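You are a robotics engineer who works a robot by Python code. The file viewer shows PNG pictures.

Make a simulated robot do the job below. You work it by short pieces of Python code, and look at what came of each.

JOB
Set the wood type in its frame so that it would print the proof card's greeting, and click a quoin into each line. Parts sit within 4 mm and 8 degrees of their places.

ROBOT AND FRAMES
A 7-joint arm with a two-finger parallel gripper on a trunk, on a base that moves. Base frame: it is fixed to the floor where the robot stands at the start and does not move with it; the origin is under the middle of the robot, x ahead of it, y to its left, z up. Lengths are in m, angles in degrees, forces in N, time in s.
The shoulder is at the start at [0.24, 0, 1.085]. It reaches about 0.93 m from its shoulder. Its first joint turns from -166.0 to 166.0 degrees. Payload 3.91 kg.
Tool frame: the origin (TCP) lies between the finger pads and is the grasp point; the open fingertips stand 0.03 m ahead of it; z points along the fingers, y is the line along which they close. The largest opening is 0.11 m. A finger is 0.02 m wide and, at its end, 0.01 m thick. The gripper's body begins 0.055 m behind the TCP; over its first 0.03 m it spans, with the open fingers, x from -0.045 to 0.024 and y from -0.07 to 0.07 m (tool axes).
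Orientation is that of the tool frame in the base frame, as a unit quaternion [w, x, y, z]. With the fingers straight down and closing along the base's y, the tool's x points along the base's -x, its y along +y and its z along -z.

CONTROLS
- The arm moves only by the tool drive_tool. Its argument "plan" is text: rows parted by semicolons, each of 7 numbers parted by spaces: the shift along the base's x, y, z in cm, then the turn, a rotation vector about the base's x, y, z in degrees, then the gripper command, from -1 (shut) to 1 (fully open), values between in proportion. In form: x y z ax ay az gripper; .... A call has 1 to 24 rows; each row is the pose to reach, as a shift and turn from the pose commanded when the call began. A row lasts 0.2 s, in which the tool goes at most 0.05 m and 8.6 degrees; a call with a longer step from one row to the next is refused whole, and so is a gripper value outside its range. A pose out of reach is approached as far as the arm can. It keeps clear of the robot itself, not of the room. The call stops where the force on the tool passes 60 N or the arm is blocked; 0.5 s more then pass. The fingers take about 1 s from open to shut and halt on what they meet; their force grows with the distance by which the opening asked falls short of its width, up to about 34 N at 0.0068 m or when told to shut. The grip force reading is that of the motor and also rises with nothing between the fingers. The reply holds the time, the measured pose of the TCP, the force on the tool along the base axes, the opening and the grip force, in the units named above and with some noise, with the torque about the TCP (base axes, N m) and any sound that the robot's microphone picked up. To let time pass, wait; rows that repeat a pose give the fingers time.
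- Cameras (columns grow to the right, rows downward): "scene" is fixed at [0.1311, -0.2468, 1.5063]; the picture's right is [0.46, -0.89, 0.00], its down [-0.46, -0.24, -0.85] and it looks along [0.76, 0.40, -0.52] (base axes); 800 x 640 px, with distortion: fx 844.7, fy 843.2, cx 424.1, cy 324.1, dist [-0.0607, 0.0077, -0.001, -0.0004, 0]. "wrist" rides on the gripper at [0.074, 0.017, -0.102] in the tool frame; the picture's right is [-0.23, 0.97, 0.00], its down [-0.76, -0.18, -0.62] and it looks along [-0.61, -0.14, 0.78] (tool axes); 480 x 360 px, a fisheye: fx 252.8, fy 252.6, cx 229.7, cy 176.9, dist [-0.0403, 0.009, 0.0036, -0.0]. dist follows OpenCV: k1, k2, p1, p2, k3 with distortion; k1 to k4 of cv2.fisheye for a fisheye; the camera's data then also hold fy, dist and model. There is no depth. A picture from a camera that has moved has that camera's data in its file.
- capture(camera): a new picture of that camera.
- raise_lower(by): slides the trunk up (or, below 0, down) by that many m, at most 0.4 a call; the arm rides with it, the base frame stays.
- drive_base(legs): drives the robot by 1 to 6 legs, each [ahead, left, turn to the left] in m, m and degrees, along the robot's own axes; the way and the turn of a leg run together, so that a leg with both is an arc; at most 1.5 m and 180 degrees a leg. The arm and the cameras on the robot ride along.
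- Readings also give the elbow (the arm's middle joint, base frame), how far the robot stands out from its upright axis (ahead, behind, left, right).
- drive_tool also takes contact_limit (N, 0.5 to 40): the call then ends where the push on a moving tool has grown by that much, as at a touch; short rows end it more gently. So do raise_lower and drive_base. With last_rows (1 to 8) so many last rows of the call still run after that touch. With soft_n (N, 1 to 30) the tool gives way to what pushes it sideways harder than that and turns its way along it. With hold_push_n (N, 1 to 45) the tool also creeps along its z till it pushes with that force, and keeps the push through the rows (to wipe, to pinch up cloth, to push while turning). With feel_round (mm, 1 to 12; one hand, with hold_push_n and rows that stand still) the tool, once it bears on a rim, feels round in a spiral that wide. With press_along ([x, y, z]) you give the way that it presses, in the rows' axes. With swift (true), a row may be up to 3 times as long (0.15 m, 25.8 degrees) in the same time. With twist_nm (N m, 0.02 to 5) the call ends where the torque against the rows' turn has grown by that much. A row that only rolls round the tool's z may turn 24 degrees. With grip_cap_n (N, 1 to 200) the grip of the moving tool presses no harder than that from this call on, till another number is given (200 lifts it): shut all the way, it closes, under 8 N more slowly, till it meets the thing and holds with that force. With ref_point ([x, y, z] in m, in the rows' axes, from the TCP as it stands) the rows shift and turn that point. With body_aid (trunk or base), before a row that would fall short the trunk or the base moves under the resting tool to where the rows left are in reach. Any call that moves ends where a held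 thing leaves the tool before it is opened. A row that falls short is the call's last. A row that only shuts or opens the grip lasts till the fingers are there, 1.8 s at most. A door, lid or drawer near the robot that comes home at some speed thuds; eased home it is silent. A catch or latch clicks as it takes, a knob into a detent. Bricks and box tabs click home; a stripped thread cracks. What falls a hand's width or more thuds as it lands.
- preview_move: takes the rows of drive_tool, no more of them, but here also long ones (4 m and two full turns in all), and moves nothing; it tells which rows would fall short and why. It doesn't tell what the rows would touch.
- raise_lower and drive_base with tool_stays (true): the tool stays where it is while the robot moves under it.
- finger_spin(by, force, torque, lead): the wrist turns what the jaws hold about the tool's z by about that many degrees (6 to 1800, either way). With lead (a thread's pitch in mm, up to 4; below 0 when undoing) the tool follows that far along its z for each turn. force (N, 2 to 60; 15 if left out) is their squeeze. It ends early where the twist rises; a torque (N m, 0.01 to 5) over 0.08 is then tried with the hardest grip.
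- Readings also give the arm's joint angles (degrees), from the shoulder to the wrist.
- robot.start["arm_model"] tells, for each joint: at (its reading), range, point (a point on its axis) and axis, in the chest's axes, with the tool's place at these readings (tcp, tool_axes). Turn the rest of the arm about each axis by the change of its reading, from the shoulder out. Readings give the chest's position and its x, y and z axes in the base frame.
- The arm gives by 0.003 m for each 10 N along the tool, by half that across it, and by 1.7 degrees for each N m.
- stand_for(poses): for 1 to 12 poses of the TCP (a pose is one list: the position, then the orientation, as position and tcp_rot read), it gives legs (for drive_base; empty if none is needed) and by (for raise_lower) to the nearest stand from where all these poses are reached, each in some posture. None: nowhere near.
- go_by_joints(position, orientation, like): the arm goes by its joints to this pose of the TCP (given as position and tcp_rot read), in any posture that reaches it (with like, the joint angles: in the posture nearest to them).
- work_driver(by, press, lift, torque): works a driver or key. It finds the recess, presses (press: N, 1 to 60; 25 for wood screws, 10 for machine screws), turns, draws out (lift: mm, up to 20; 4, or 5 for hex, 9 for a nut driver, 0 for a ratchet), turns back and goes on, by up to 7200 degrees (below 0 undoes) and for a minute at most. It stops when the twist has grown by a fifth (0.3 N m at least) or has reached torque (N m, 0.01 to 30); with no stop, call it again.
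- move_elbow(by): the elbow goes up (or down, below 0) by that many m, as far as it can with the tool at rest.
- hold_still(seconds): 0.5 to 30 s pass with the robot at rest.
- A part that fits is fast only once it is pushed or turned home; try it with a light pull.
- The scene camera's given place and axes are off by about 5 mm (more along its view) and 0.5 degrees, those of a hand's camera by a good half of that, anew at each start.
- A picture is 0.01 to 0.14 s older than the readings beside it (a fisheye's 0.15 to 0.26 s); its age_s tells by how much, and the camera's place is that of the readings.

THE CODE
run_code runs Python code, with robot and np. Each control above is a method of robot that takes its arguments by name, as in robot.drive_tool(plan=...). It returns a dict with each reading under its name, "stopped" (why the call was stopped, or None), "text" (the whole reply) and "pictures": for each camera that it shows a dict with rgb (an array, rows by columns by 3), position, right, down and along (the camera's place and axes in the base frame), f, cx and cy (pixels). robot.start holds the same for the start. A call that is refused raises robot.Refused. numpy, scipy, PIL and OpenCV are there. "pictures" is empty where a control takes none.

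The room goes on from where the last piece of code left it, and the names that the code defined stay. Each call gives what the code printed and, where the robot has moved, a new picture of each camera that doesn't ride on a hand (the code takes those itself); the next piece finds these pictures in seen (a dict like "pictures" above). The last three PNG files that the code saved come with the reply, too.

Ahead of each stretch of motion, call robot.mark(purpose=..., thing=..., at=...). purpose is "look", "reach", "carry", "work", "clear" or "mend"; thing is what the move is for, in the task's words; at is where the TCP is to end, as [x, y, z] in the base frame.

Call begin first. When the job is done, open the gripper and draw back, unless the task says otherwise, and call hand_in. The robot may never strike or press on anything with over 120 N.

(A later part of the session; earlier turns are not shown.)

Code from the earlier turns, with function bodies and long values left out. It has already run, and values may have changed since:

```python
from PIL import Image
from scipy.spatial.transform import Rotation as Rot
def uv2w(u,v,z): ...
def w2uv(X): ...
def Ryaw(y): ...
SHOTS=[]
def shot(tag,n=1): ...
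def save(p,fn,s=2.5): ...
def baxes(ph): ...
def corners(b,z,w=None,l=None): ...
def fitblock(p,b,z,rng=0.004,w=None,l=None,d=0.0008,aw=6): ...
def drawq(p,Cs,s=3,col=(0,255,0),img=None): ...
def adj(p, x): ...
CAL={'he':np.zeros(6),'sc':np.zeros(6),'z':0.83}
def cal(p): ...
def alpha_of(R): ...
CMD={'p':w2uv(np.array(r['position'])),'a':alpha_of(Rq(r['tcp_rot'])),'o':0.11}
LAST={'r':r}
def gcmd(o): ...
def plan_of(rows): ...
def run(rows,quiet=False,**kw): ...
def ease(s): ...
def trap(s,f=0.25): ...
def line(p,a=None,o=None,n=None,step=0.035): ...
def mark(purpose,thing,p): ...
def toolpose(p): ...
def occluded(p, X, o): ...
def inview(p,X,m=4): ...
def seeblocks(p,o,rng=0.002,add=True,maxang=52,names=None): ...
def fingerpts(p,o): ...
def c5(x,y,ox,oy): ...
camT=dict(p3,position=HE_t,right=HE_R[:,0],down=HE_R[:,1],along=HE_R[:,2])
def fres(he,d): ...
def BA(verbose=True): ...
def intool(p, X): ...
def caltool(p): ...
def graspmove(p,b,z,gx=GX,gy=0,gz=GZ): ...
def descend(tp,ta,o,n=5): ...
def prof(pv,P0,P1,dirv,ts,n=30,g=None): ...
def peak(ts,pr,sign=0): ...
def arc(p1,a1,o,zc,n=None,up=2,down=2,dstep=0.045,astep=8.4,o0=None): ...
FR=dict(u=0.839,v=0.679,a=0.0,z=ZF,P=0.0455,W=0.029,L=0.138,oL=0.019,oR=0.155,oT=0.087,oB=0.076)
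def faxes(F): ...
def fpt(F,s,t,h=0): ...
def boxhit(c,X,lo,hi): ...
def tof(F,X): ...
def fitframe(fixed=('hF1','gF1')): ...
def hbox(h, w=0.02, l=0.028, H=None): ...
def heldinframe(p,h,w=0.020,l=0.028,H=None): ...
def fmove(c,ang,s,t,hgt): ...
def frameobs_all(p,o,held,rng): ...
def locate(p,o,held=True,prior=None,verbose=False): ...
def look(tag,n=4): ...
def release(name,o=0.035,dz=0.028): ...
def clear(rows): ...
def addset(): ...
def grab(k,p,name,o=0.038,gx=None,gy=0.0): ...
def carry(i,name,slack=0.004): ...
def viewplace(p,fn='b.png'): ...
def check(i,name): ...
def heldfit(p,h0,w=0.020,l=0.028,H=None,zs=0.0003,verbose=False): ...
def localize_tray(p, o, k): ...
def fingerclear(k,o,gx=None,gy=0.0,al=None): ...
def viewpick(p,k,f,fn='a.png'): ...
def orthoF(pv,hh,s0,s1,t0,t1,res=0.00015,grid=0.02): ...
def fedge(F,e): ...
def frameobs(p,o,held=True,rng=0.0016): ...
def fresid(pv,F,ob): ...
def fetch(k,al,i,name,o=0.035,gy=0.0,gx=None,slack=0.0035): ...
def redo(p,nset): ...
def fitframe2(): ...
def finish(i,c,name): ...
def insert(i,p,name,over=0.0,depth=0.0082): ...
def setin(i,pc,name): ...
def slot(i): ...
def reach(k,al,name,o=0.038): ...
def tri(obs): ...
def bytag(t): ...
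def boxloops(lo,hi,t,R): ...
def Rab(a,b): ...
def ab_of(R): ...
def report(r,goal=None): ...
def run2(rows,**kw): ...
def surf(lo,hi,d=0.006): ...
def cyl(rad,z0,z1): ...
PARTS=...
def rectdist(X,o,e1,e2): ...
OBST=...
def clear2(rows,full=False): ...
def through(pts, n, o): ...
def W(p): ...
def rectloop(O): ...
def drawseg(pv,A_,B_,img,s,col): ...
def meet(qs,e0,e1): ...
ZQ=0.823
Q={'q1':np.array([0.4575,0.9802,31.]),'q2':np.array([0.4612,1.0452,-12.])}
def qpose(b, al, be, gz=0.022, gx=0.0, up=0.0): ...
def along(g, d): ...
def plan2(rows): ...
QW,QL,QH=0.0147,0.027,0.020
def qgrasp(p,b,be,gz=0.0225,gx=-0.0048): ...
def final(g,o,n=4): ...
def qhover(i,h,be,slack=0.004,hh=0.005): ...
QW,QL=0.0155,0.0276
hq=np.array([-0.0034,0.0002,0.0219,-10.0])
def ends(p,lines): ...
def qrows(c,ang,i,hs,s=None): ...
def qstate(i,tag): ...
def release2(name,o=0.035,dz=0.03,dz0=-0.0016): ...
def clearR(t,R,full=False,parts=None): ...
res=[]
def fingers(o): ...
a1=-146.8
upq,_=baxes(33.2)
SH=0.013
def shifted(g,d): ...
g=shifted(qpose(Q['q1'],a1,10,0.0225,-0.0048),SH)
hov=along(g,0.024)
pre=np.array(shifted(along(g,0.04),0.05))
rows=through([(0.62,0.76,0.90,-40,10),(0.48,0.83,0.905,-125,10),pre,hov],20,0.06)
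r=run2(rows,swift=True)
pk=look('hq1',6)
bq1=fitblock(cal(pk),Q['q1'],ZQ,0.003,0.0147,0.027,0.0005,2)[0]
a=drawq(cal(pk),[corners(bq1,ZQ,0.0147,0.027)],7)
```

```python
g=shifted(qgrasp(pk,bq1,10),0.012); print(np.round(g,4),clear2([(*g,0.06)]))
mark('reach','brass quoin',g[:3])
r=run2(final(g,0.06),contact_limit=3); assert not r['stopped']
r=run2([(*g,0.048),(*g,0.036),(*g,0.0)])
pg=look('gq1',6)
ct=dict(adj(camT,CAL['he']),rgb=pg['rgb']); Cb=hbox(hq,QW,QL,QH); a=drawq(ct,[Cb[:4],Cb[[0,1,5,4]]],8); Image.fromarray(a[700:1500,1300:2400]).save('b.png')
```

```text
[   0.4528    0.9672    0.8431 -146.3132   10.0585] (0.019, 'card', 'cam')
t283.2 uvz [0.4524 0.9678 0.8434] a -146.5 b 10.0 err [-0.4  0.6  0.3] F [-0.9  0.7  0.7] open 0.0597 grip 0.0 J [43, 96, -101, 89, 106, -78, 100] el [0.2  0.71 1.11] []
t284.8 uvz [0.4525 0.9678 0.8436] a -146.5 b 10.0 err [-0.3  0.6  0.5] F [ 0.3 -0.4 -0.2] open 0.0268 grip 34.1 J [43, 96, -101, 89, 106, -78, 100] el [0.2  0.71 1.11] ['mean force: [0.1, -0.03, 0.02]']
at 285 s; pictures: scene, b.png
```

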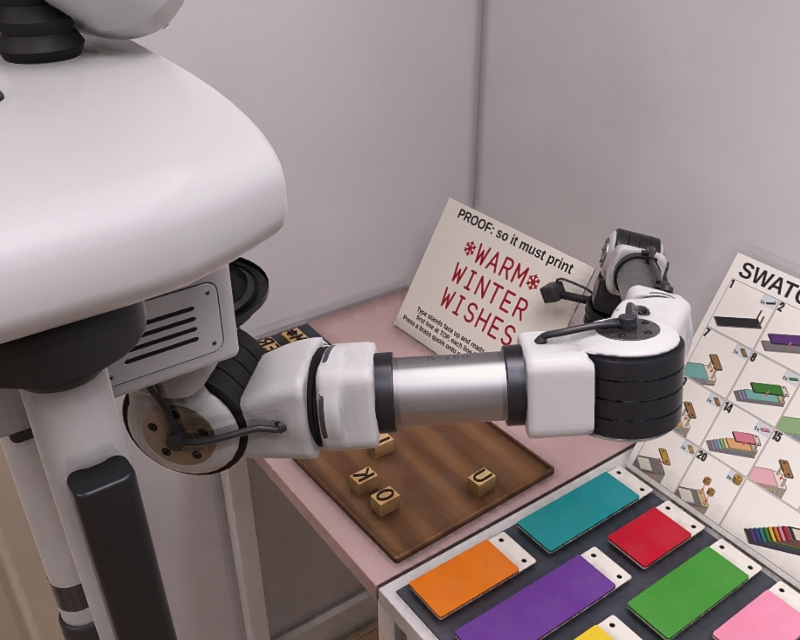

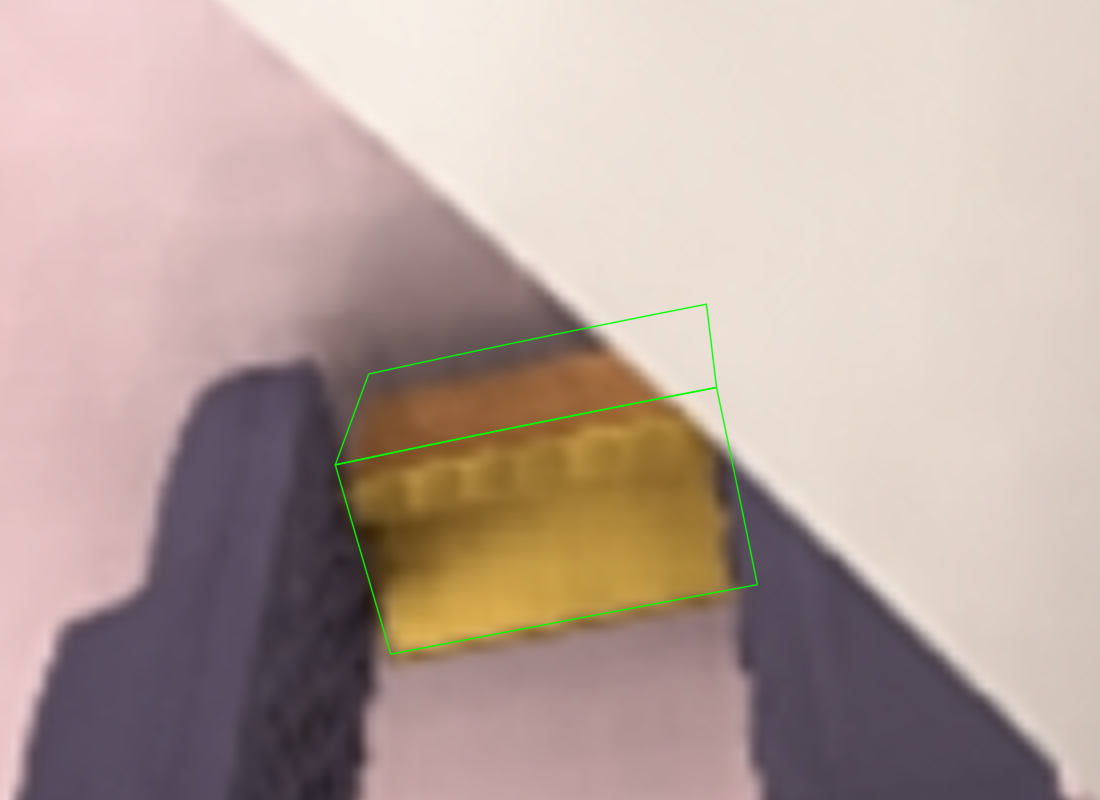

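```python
PARTS['fing']=fingers(0.027)
hq=np.array([-0.0045,0.0002,0.0219,-10.0])
up1=np.array(shifted(along(g,0.02),0.006)); pre=np.array(shifted(along(g,0.05),0.05)); pre[0]+=0.006
hv=qhover(1,hq,10,0.004,0.005); hv1=np.array(hv); hv1[2]+=0.018; hv1[0]-=0.005
rows=through([up1,pre,(0.48,0.83,0.905,-122,10),(0.63,0.72,0.897,-28,10),hv1,hv],22,0.0); print(clear2(rows))
pr=robot.preview_move(plan=plan2(rows))['text']; assert 'every row' in pr,pr
mark('carry','brass quoin',hv[:3])
r=run2(rows,swift=True)
def qlook(tag):
    p=look(tag,6); locate(p,0.027,True,np.array([-1.5,1.5,1,0,0,1])*1e-3,True); qdraw(p); return p
def qdraw(p):
    ct=dict(adj(camT,CAL['he']),rgb=p['rgb']); Cb=hbox(hq,QW,QL,QH); a=drawq(ct,[Cb[:4],Cb[[0,1,5,4]]],8)
    G=[np.array([fpt(FR,s,FR['P']*(1-i)+t*FR['W']/2) for s,t in [(0,1),(0,-1),(-FR['L'],-1),(-FR['L'],1)]]) for i in range(3)]
    a=drawq(cal(p),G,8,(255,80,80),a); Image.fromarray(a[500:1600,900:2750]).save('b.png')
pc=qlook('cq1')
c,ang,tl=heldinframe(pc,hq,QW,QL,QH); print((c*1e3).round(2),ang,tl); print(ends(pc,[2]))
```

```text
(0.017, 'card', 'body')
t290.1 uvz [0.7035 0.6789 0.8631] a -0.2 b 10.3 err [-0.1  0.4  0.3] F [ 0.  -0.1  0.1] open 0.0268 grip 34.2 J [8, 96, -96, 122, 95, -91, 23] el [0.4  0.79 1.11] []
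loc n 17 end 9 vn [-3.4  2.4  1.1 -0.8 -0.6  3.1] rms 0.53
[-130.7     1.14    3.14] -0.6421150608130594 [-10.17293492   0.18510615]
{2: {'type_bottom': -117.38, 'gold': -121.7, 'rim': np.float64(-135.42)}}
at 291 s; pictures: scene, b.png
```

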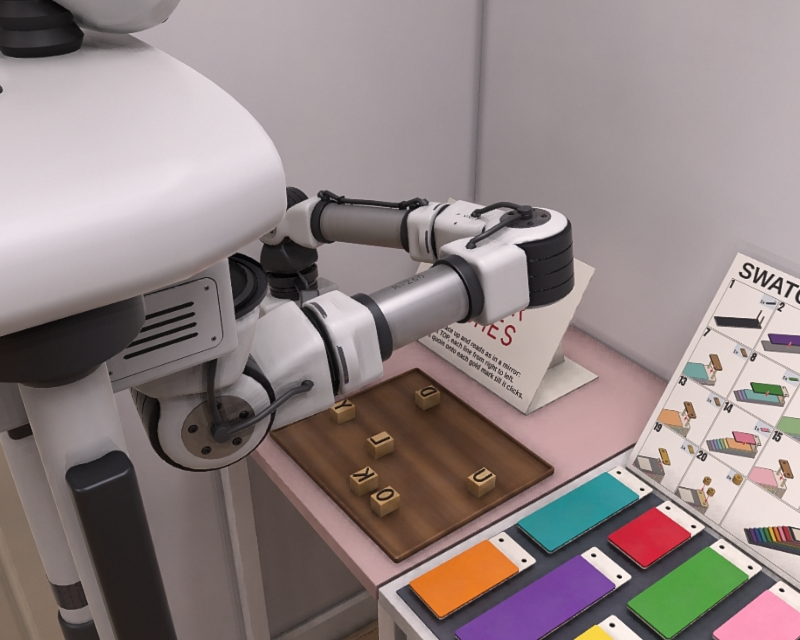

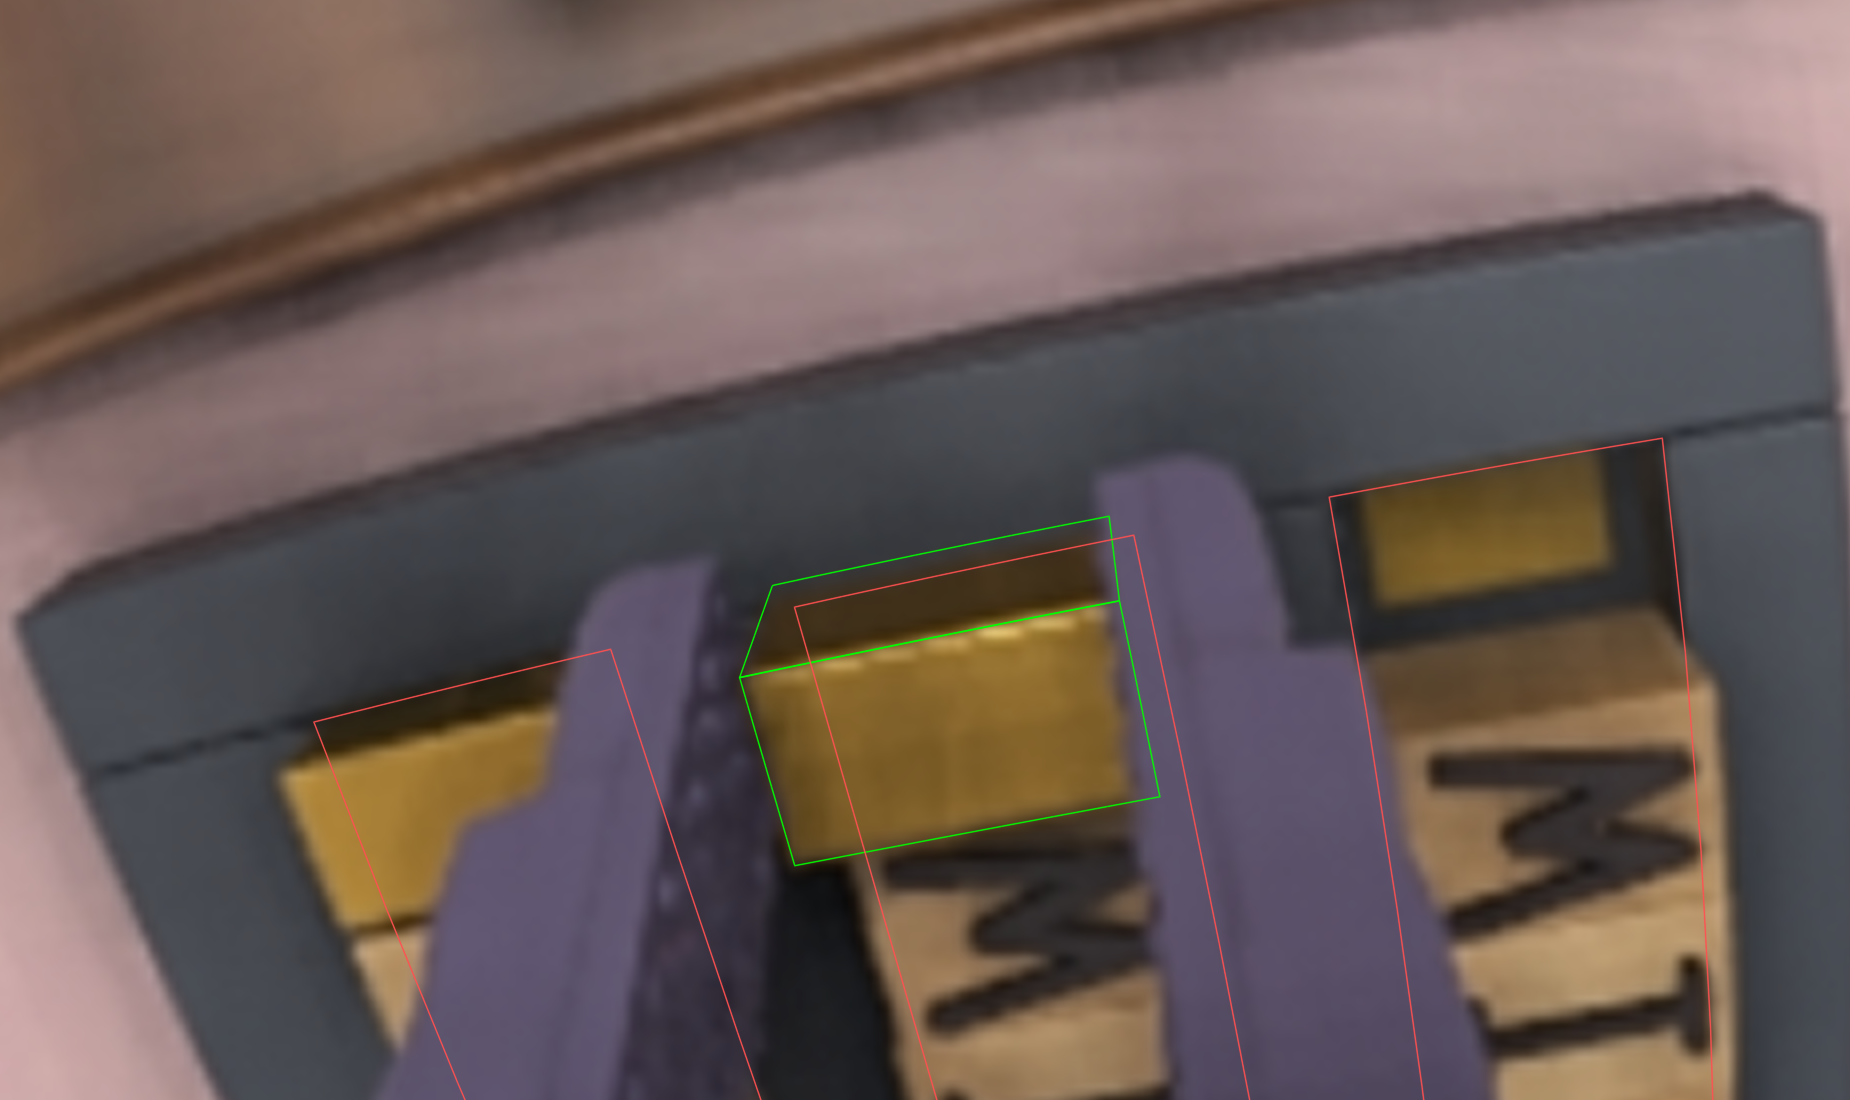

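```python
CAL['off']=w2uv(caltool(pc)[0])-CMD['p']
def seatq(i,c,ang):
    rows=qrows(c,ang,i,[min(c[2],0.003),0.0016,0.0004,-0.002,-0.0045,-0.0068,-0.0083])
    mark('carry','brass quoin',rows[-1][:3])
    r=run2(rows,contact_limit=6)
    assert not r['stopped']
    P0=CMD['p'].copy()
    rows=[(*(P0+[0,0,-d]),CMD['a'],CMD['b'],0.0) for d in (0.0018,0.0036,0.0052,0.0068)]
    mark('work','brass quoin',rows[-1][:3])
    r=run2(rows,contact_limit=28)
    assert 'heard' in r['text'],'no click'
    rows=[(*(P0+[0,0,d]),CMD['a'],CMD['b'],0.0) for d in (-0.003,-0.0005,0.0007)]
    mark('work','brass quoin',rows[-1][:3])
    r=run2(rows)
    p=look('pull%d'%i,6); print('pull force',w2uv(np.array(LAST['r']['ft_force'])).round(1)); return p
SQ=-0.1270
ps=seatq(1,c,ang); locate(ps,0.027,True,pc['vn'],True); qdraw(ps); print((heldinframe(ps,hq,QW,QL,QH)[0]*1e3).round(2))
```

```text
t292.3 uvz [0.7079 0.6786 0.8515] a 0.6 b 10.2 err [0.6 1.3 0.2] F [ 0.8  0.1 -0.1] open 0.0268 grip 33.9 J [8, 95, -98, 122, 94, -91, 23] el [0.4  0.79 1.11] []
t293.4 uvz [0.7076 0.6786 0.8494] a 0.6 b 10.1 err [0.2 1.3 4.9] F [-2.1  0.   8.5] open 0.0268 grip 33.6 J [7, 94, -98, 121, 93, -91, 23] el [0.41 0.79 1.11] ['heard: snap']
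t294.3 uvz [0.7083 0.6789 0.8539] a 0.6 b 10.3 err [1.  1.6 1.9] F [ 0.3 -0.  -0.3] open 0.0268 grip 34.2 J [7, 95, -98, 122, 94, -90, 23] el [0.4  0.79 1.11] ['heard: pop']
pull force [ 0.2  0.1 -0.1]
loc n 9 end 0 vn [-3.6  2.5  1.  -0.2  0.   2.2] rms 0.42
[-126.29    0.18   -6.25]
at 295 s; pictures: scene, b.png
```

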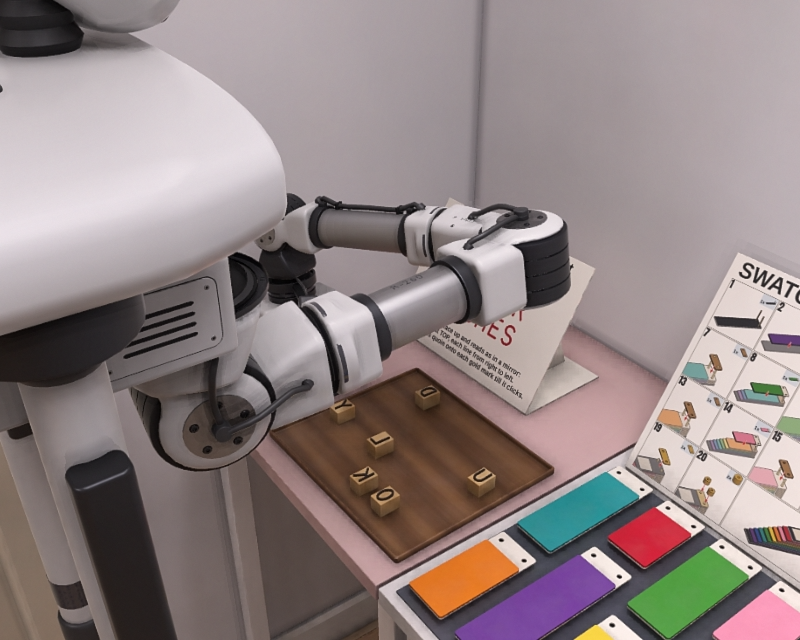

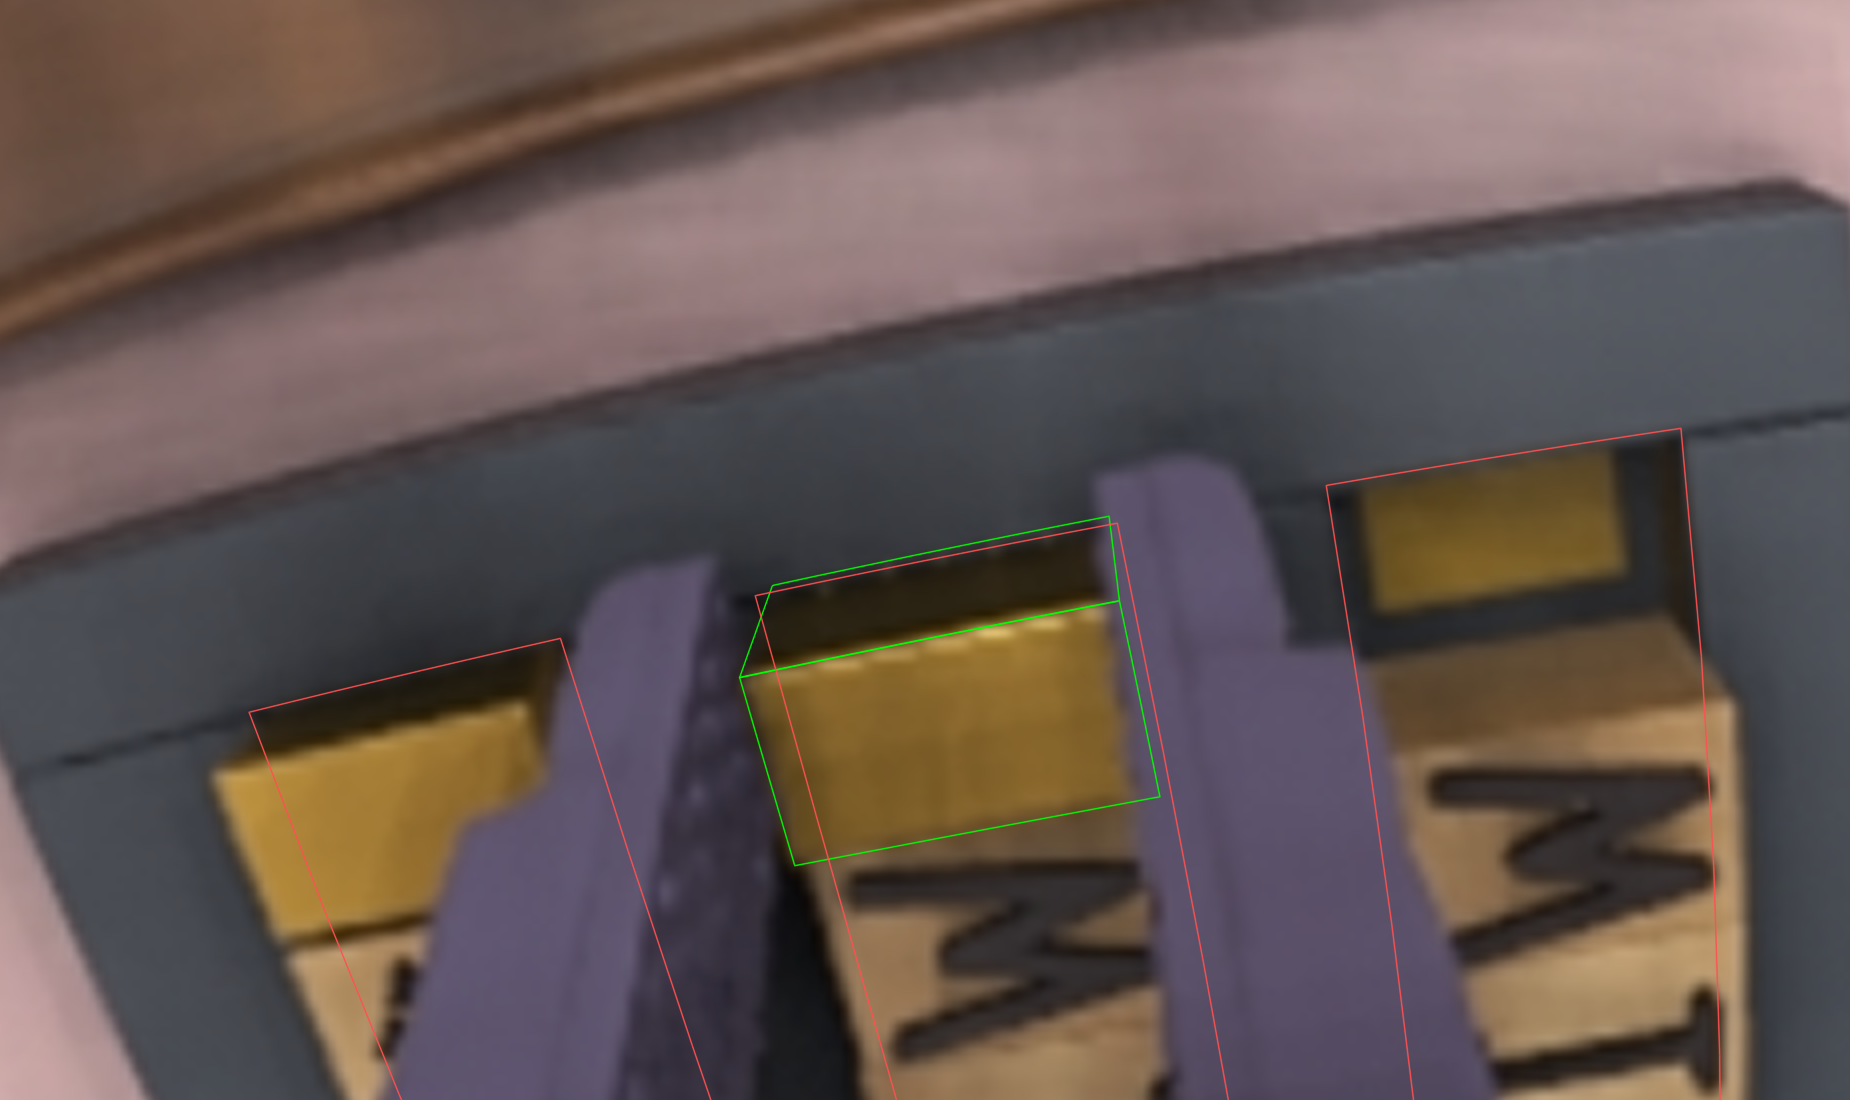

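```python
P1=CMD['p'].copy(); a_,b_=CMD['a'],CMD['b']
mark('mend','brass quoin',P1+[0,0,0.009])
r=run2([(*(P1+[0,0,d]),a_,b_,0.0) for d in (0.003,0.007,0.009)])
pc=qlook('lift1'); c,ang,tl=heldinframe(pc,hq,QW,QL,QH); print((c*1e3).round(2),ang)
```

```text
t295.7 uvz [0.7072 0.6791 0.8616] a 0.6 b 10.3 err [-0.2  1.8  0.6] F [ 0.6 -1.  -0.7] open 0.0268 grip 33.9 J [8, 96, -97, 122, 95, -91, 23] el [0.4  0.79 1.12] []
loc n 8 end 0 vn [-2.7  1.7  1.   0.  -0.3  0.8] rms 0.3
[-1.2755e+02 -3.0000e-02  1.7600e+00] 0.1790672274236857
at 296 s; pictures: scene, b.png
```

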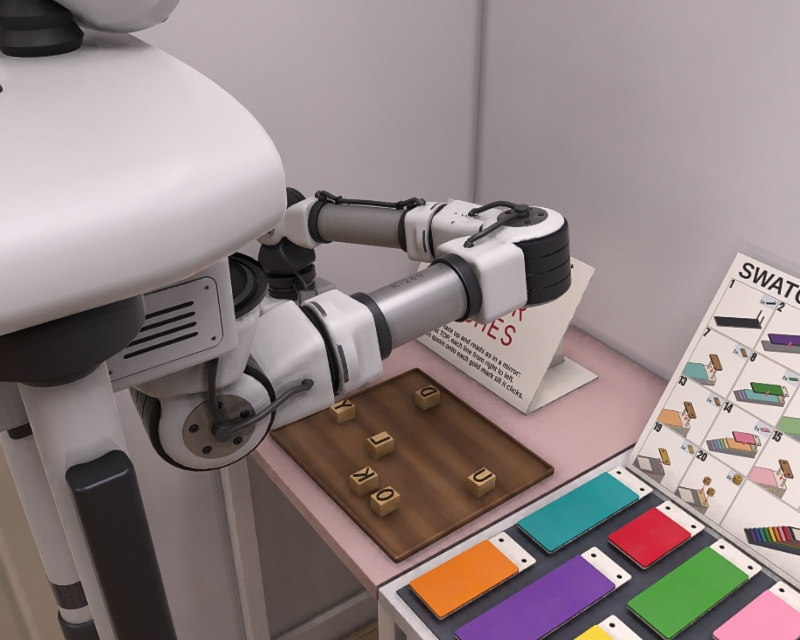

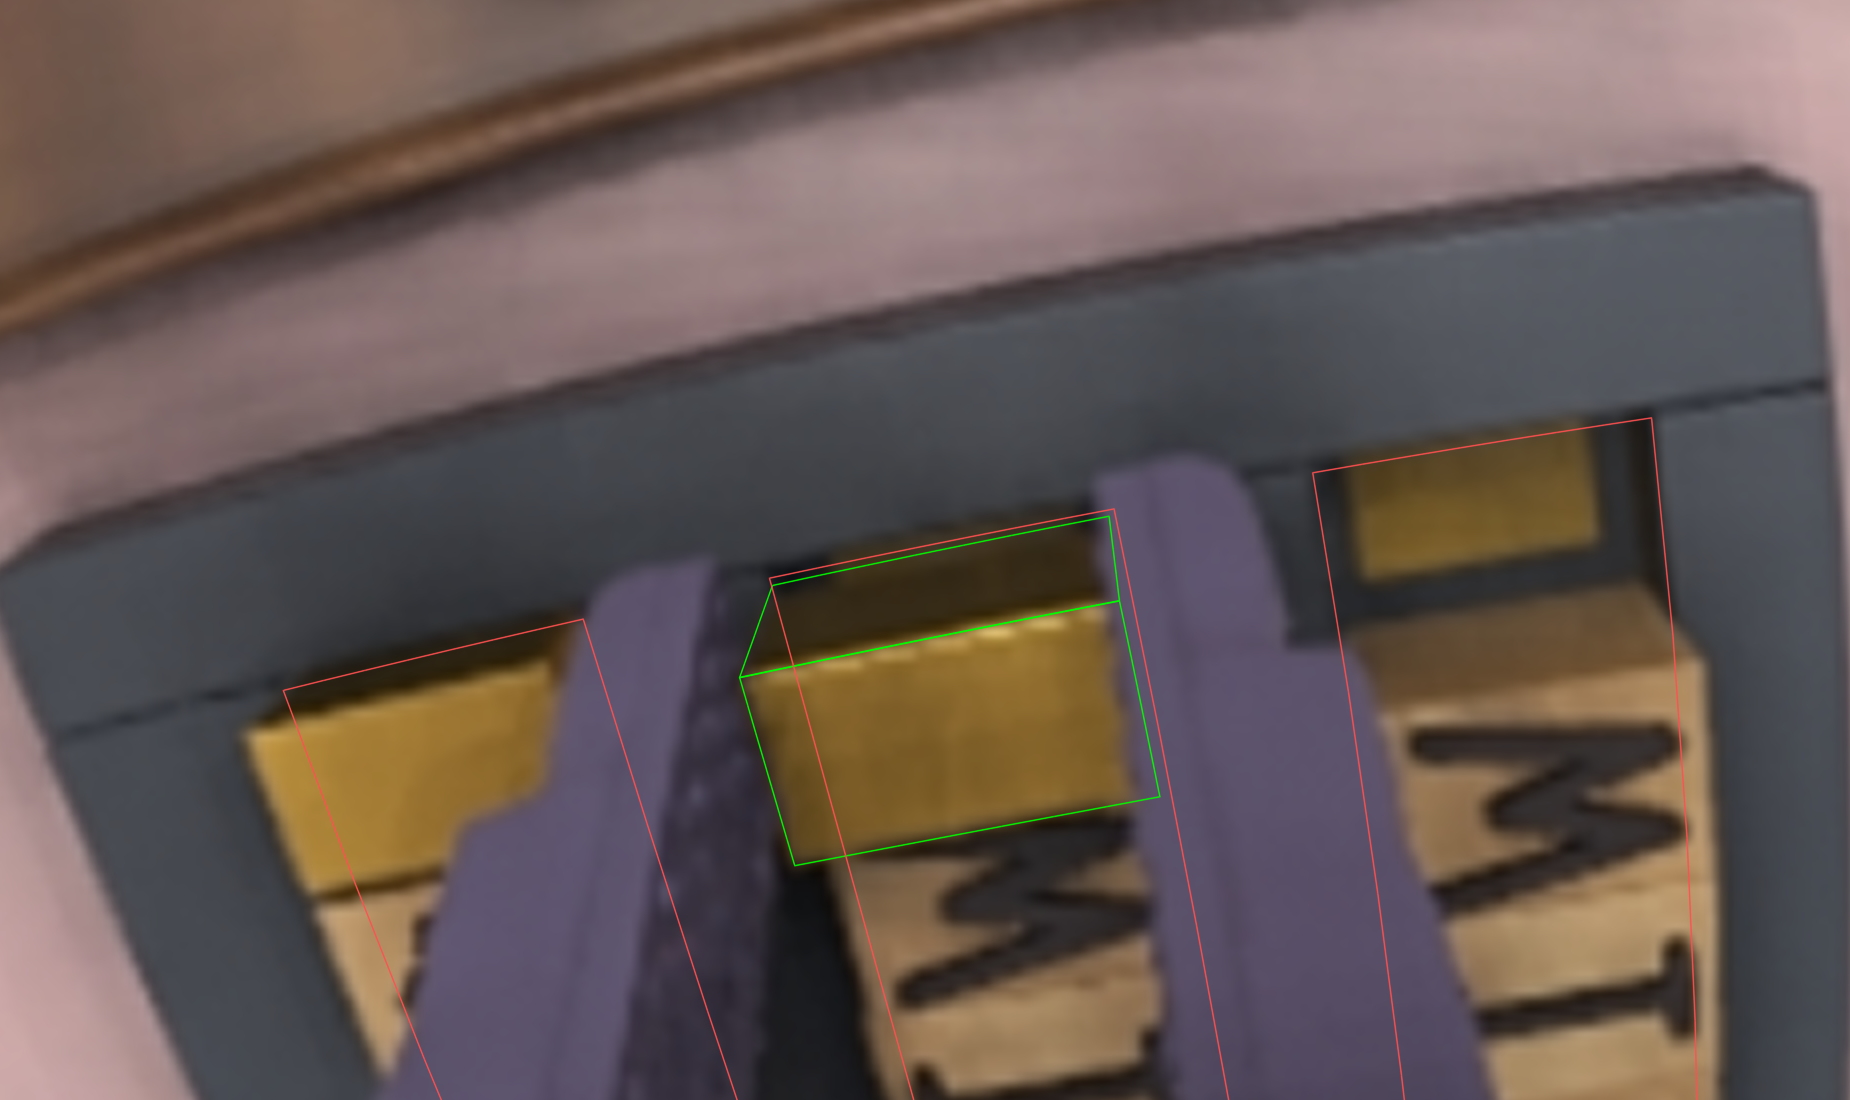

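```python
P2=P1+[-0.0003,0,0]
rows=[(*(P2+[0,0,d]),a_,b_,0.0) for d in (0.007,0.004,0.001,-0.0015,-0.0035,-0.0052,-0.0068,-0.008)]
mark('work','brass quoin',rows[-1][:3])
r=run2(rows,contact_limit=28)
r=robot.hold_still(seconds=0.5); report(r)
```

```text
t298.0 uvz [0.7083 0.6788 0.8497] a 0.6 b 10.2 err [1.3 1.4 5.7] F [ 0.5  1.  10.9] open 0.0268 grip 33.9 J [7, 94, -98, 121, 93, -90, 23] el [0.41 0.79 1.11] ['heard: snap']
t298.5 uvz [0.7083 0.6788 0.8497] a 0.6 b 10.2 err  F [ 0.7  2.4 11.2] open 0.0268 grip 34.4 J [7, 94, -98, 121, 93, -90, 23] el [0.41 0.79 1.11] ['mean force: [2.54, -0.14, 10.36]']
at 299 s; pictures: scene
```

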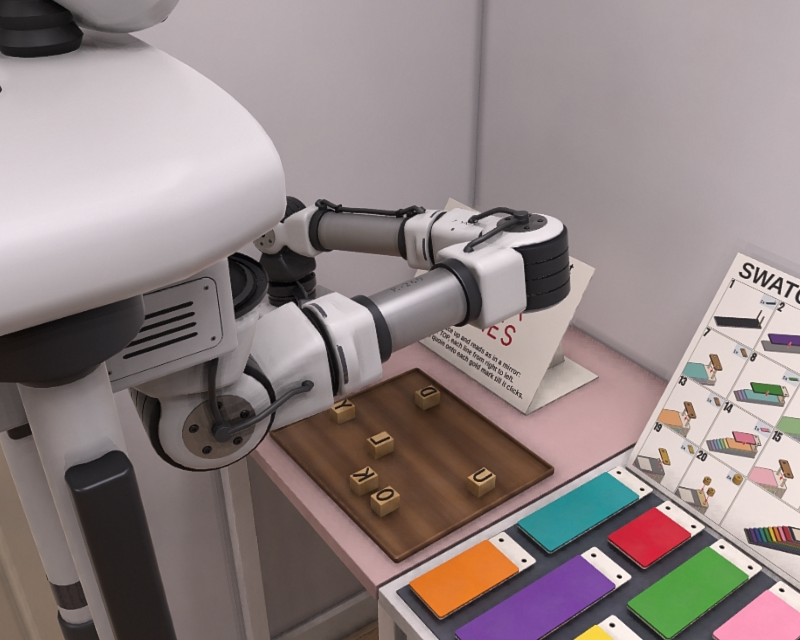

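```python
import inspect
p0=CMD['p'].copy(); a,b=CMD['a'],CMD['b']
mark('work','brass quoin',p0+[0,0,0.004])
r=run2([(*(p0+[0,0,0.002]),a,b,0.0),(*(p0+[0,0,0.0040]),a,b,0.0),(*(p0+[0,0,0.0040]),a,b,0.0),(*(p0+[0,0,0.0040]),a,b,0.0)])
print(r['text'])
```

```text
t299.4 uvz [0.7083 0.6789 0.8497] a 0.7 b 10.1 err [1.3 1.6 1.7] F [3.  1.1 2.1] open 0.0268 grip 34.0 J [8, 94, -98, 122, 93, -90, 23] el [0.41 0.79 1.11] ['mean force: [1.33, 2.42, 2.27]']
clock: 299.4
position: [0.9207, 0.339, 0.8497]
tcp_rot: [-0.073, -0.533, 0.842, -0.05]
ft_force: [2.3, 2.2, 2.1]
mean force: [1.33, 2.42, 2.27]
moment: [0.06, 0.0, -0.03]
opening: 0.0268
grip_force: 34.0
joint angles: [7.6, 94.5, -97.9, 121.5, 93.4, -90.4, 23.0]
elbow: [0.8897, 0.0184, 1.1085]
joints allow a turn about the tool's z of: [150.0, -190.0]
trunk travel left (down, up): [-0.598, 0.084]
robot x, y, heading: [0.3517, 0.2943, -25.9]
stands out: [0.665, 0.34, 0.381, 0.34]
chest position: [0.4768, 0.2308, 1.0846]
chest axes: [[0.9002, -0.4354, 0.0001], [0.4354, 0.9002, -0.0001], [-0.0001, 0.0002, 1.0]]
at 299 s; pictures: scene
```

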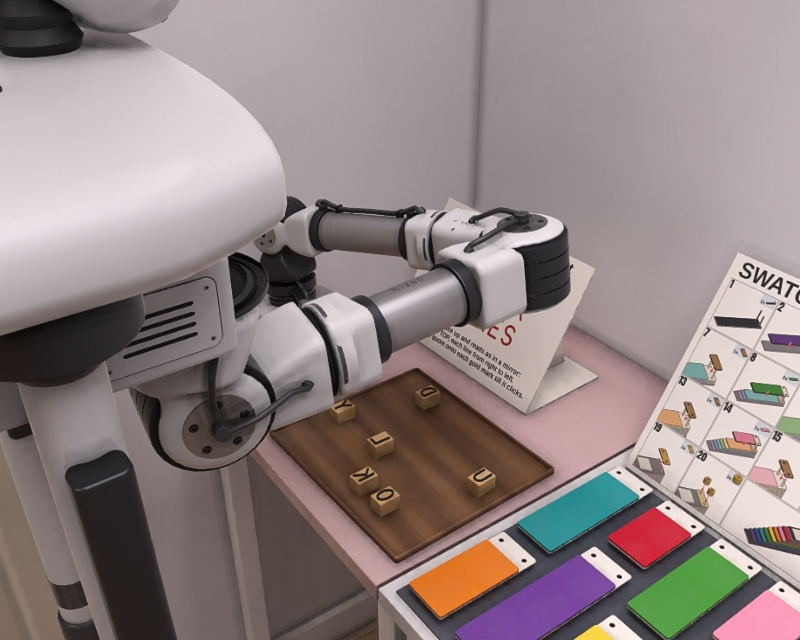

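```python
p1=CMD['p'].copy()
r=run2([(*(p1+[0,0,0.0017]),a,b,0.0)]*3)
```

```text
t300.1 uvz [0.7083 0.6788 0.8497] a 0.6 b 10.1 err [ 1.3  1.4 -0. ] F [ 2.1  1.9 -2.8] open 0.0268 grip 33.7 J [8, 94, -98, 122, 93, -90, 23] el [0.41 0.79 1.11] ['mean force: [2.91, 1.79, -3.06]']
at 300 s; pictures: scene
```

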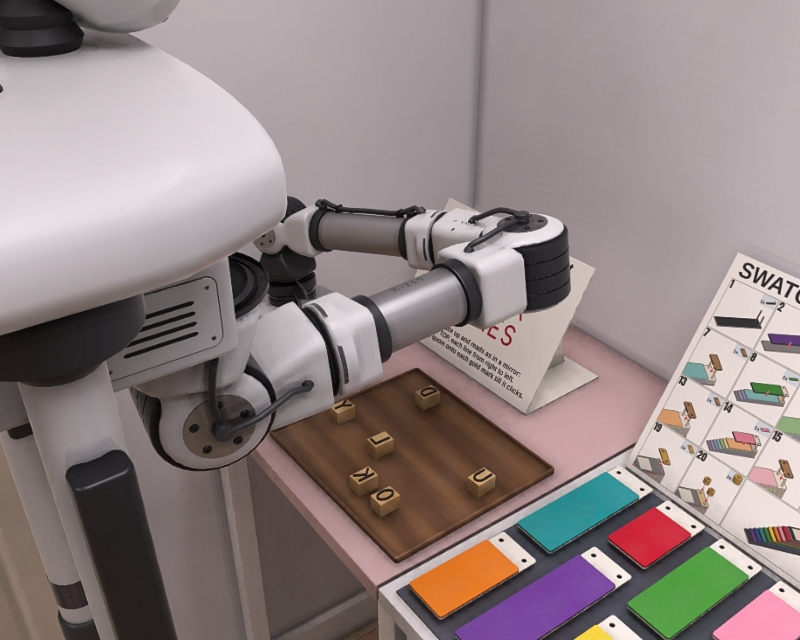

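```python
r=release2('brass quoin',dz0=-0.0009)
p=look('q2done')
from PIL import Image
Image.fromarray(np.clip(p['rgb'],0,255).astype(np.uint8)).resize((1200,900),Image.LANCZOS).save('a.png')
```

```text
t302.0 uvz [0.7025 0.6795 0.8788] a 0.7 b 10.1 err [-0.6  2.2 -0. ] F [-0.8  0.4  0. ] open 0.0349 grip 0.1 J [9, 97, -94, 122, 98, -92, 22] el [0.4  0.79 1.12] ['heard: pop']
at 302 s; pictures: scene, a.png
```

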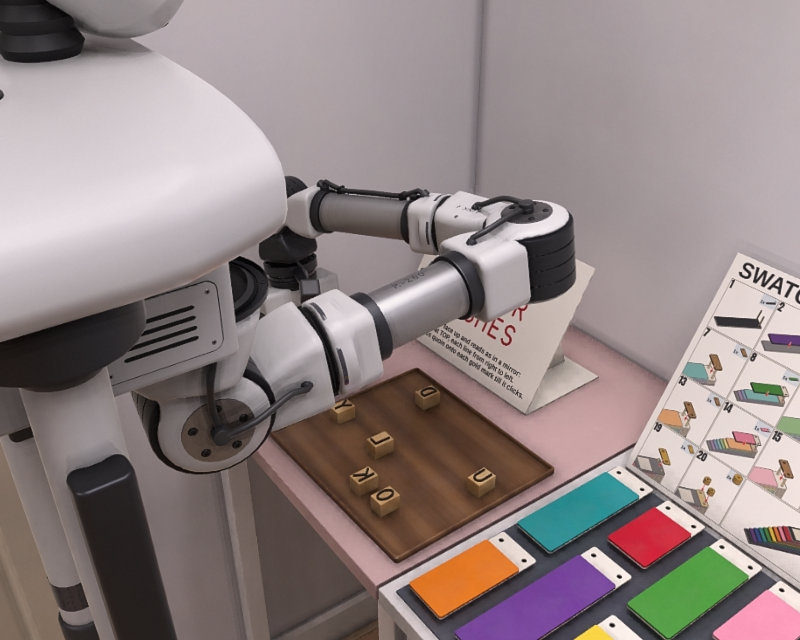

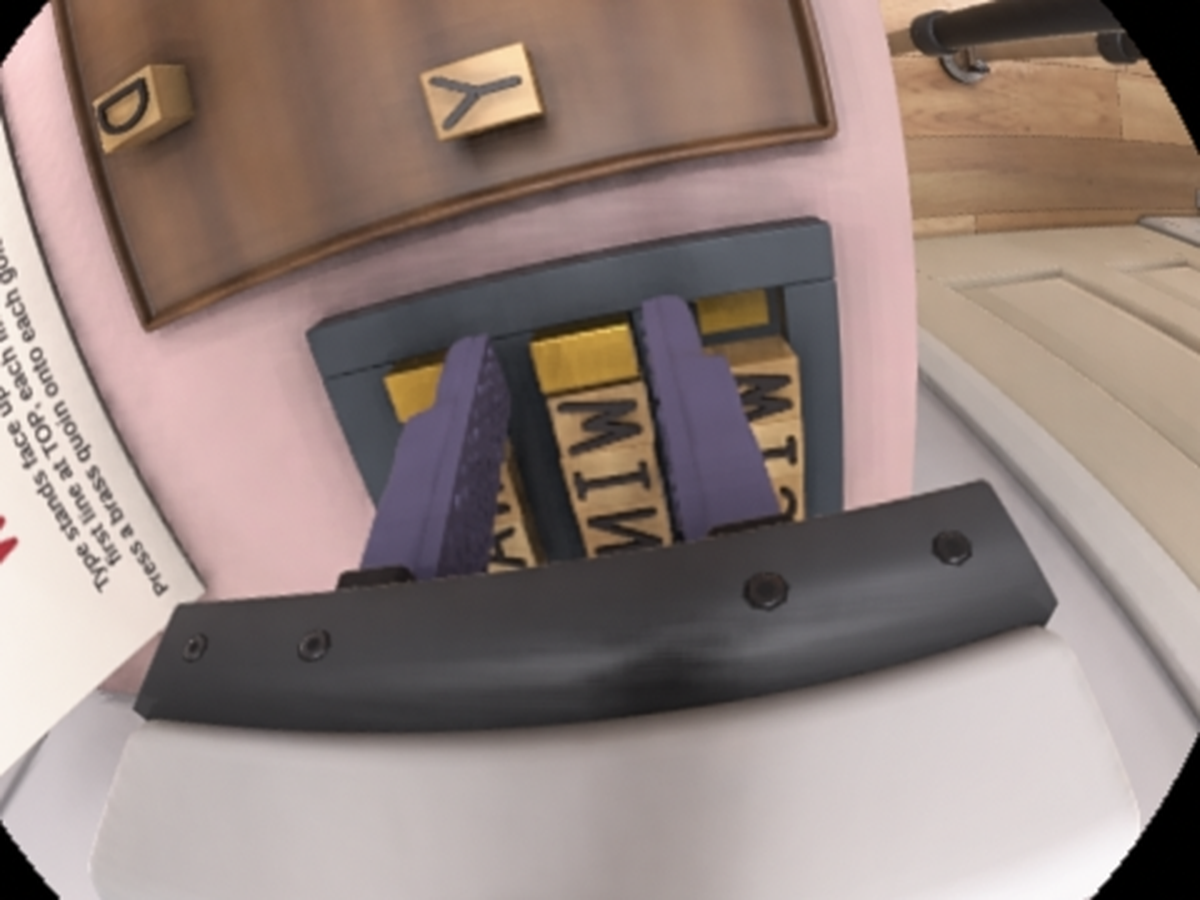

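```python
print([s_['tag'] for s_ in SHOTS[-16:]])
p=shot('q2done_b',10)
locate(p,0.035,False,np.array([-1.5,1.5,1,0,0,1])*1e-3,True)
print(FR)
def qbox(i,s,dz=0.0,t=0.0):
    z0=-FR['D']+dz
    return np.array([fpt(FR,s+a_*QW/2,FR['P']*(1-i)+t+b_*QL/2,z0+h_) for h_ in (QH,0) for a_,b_ in [(1,1),(1,-1),(-1,-1),(-1,1)]])
G=[np.array([fpt(FR,s,FR['P']*(1-i)+t*FR['W']/2) for s,t in [(0,1),(0,-1),(-FR['L'],-1),(-FR['L'],1)]]) for i in range(3)]
a_=drawq(cal(p),G,8,(255,80,80))
a_=drawq(cal(p),[qbox(0,SQ)[:4],qbox(1,SQ)[:4]],8,(0,255,0),a_)
Image.fromarray(a_[700:1700,900:2750]).save('b.png')
Image.fromarray(p['rgb'][88:212,112:344]).resize((1856,992),Image.LANCZOS).save('a.png')
```

```text
['hW1', 'cW1', 'afterW1', 'overQ', 'overQ2', 'hq2', 'gq2', 'cq2', 'sq2', 'pq2', 'hq1', 'gq1', 'cq1', 'pull1', 'lift1', 'q2done']
loc n 22 end 13 vn [-4.1  2.4  1.  -1.4  1.8  1. ] rms 1.01
{'u': np.float64(0.8379807946309118), 'v': np.float64(0.6815899487360307), 'a': np.float64(0.2591295098181525), 'z': np.float64(0.8178110823835084), 'P': np.float64(0.04474721223402419), 'W': np.float64(0.028527943635815883), 'L': np.float64(0.13534851186412689), 'oL': np.float64(0.01803711453511052), 'oR': 0.1521, 'oT': np.float64(0.08508976067251485), 'oB': np.float64(0.07555069511990735), 'G': 0.1209, 'D': 0.0087}
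at 302 s; pictures: b.png, a.png
```

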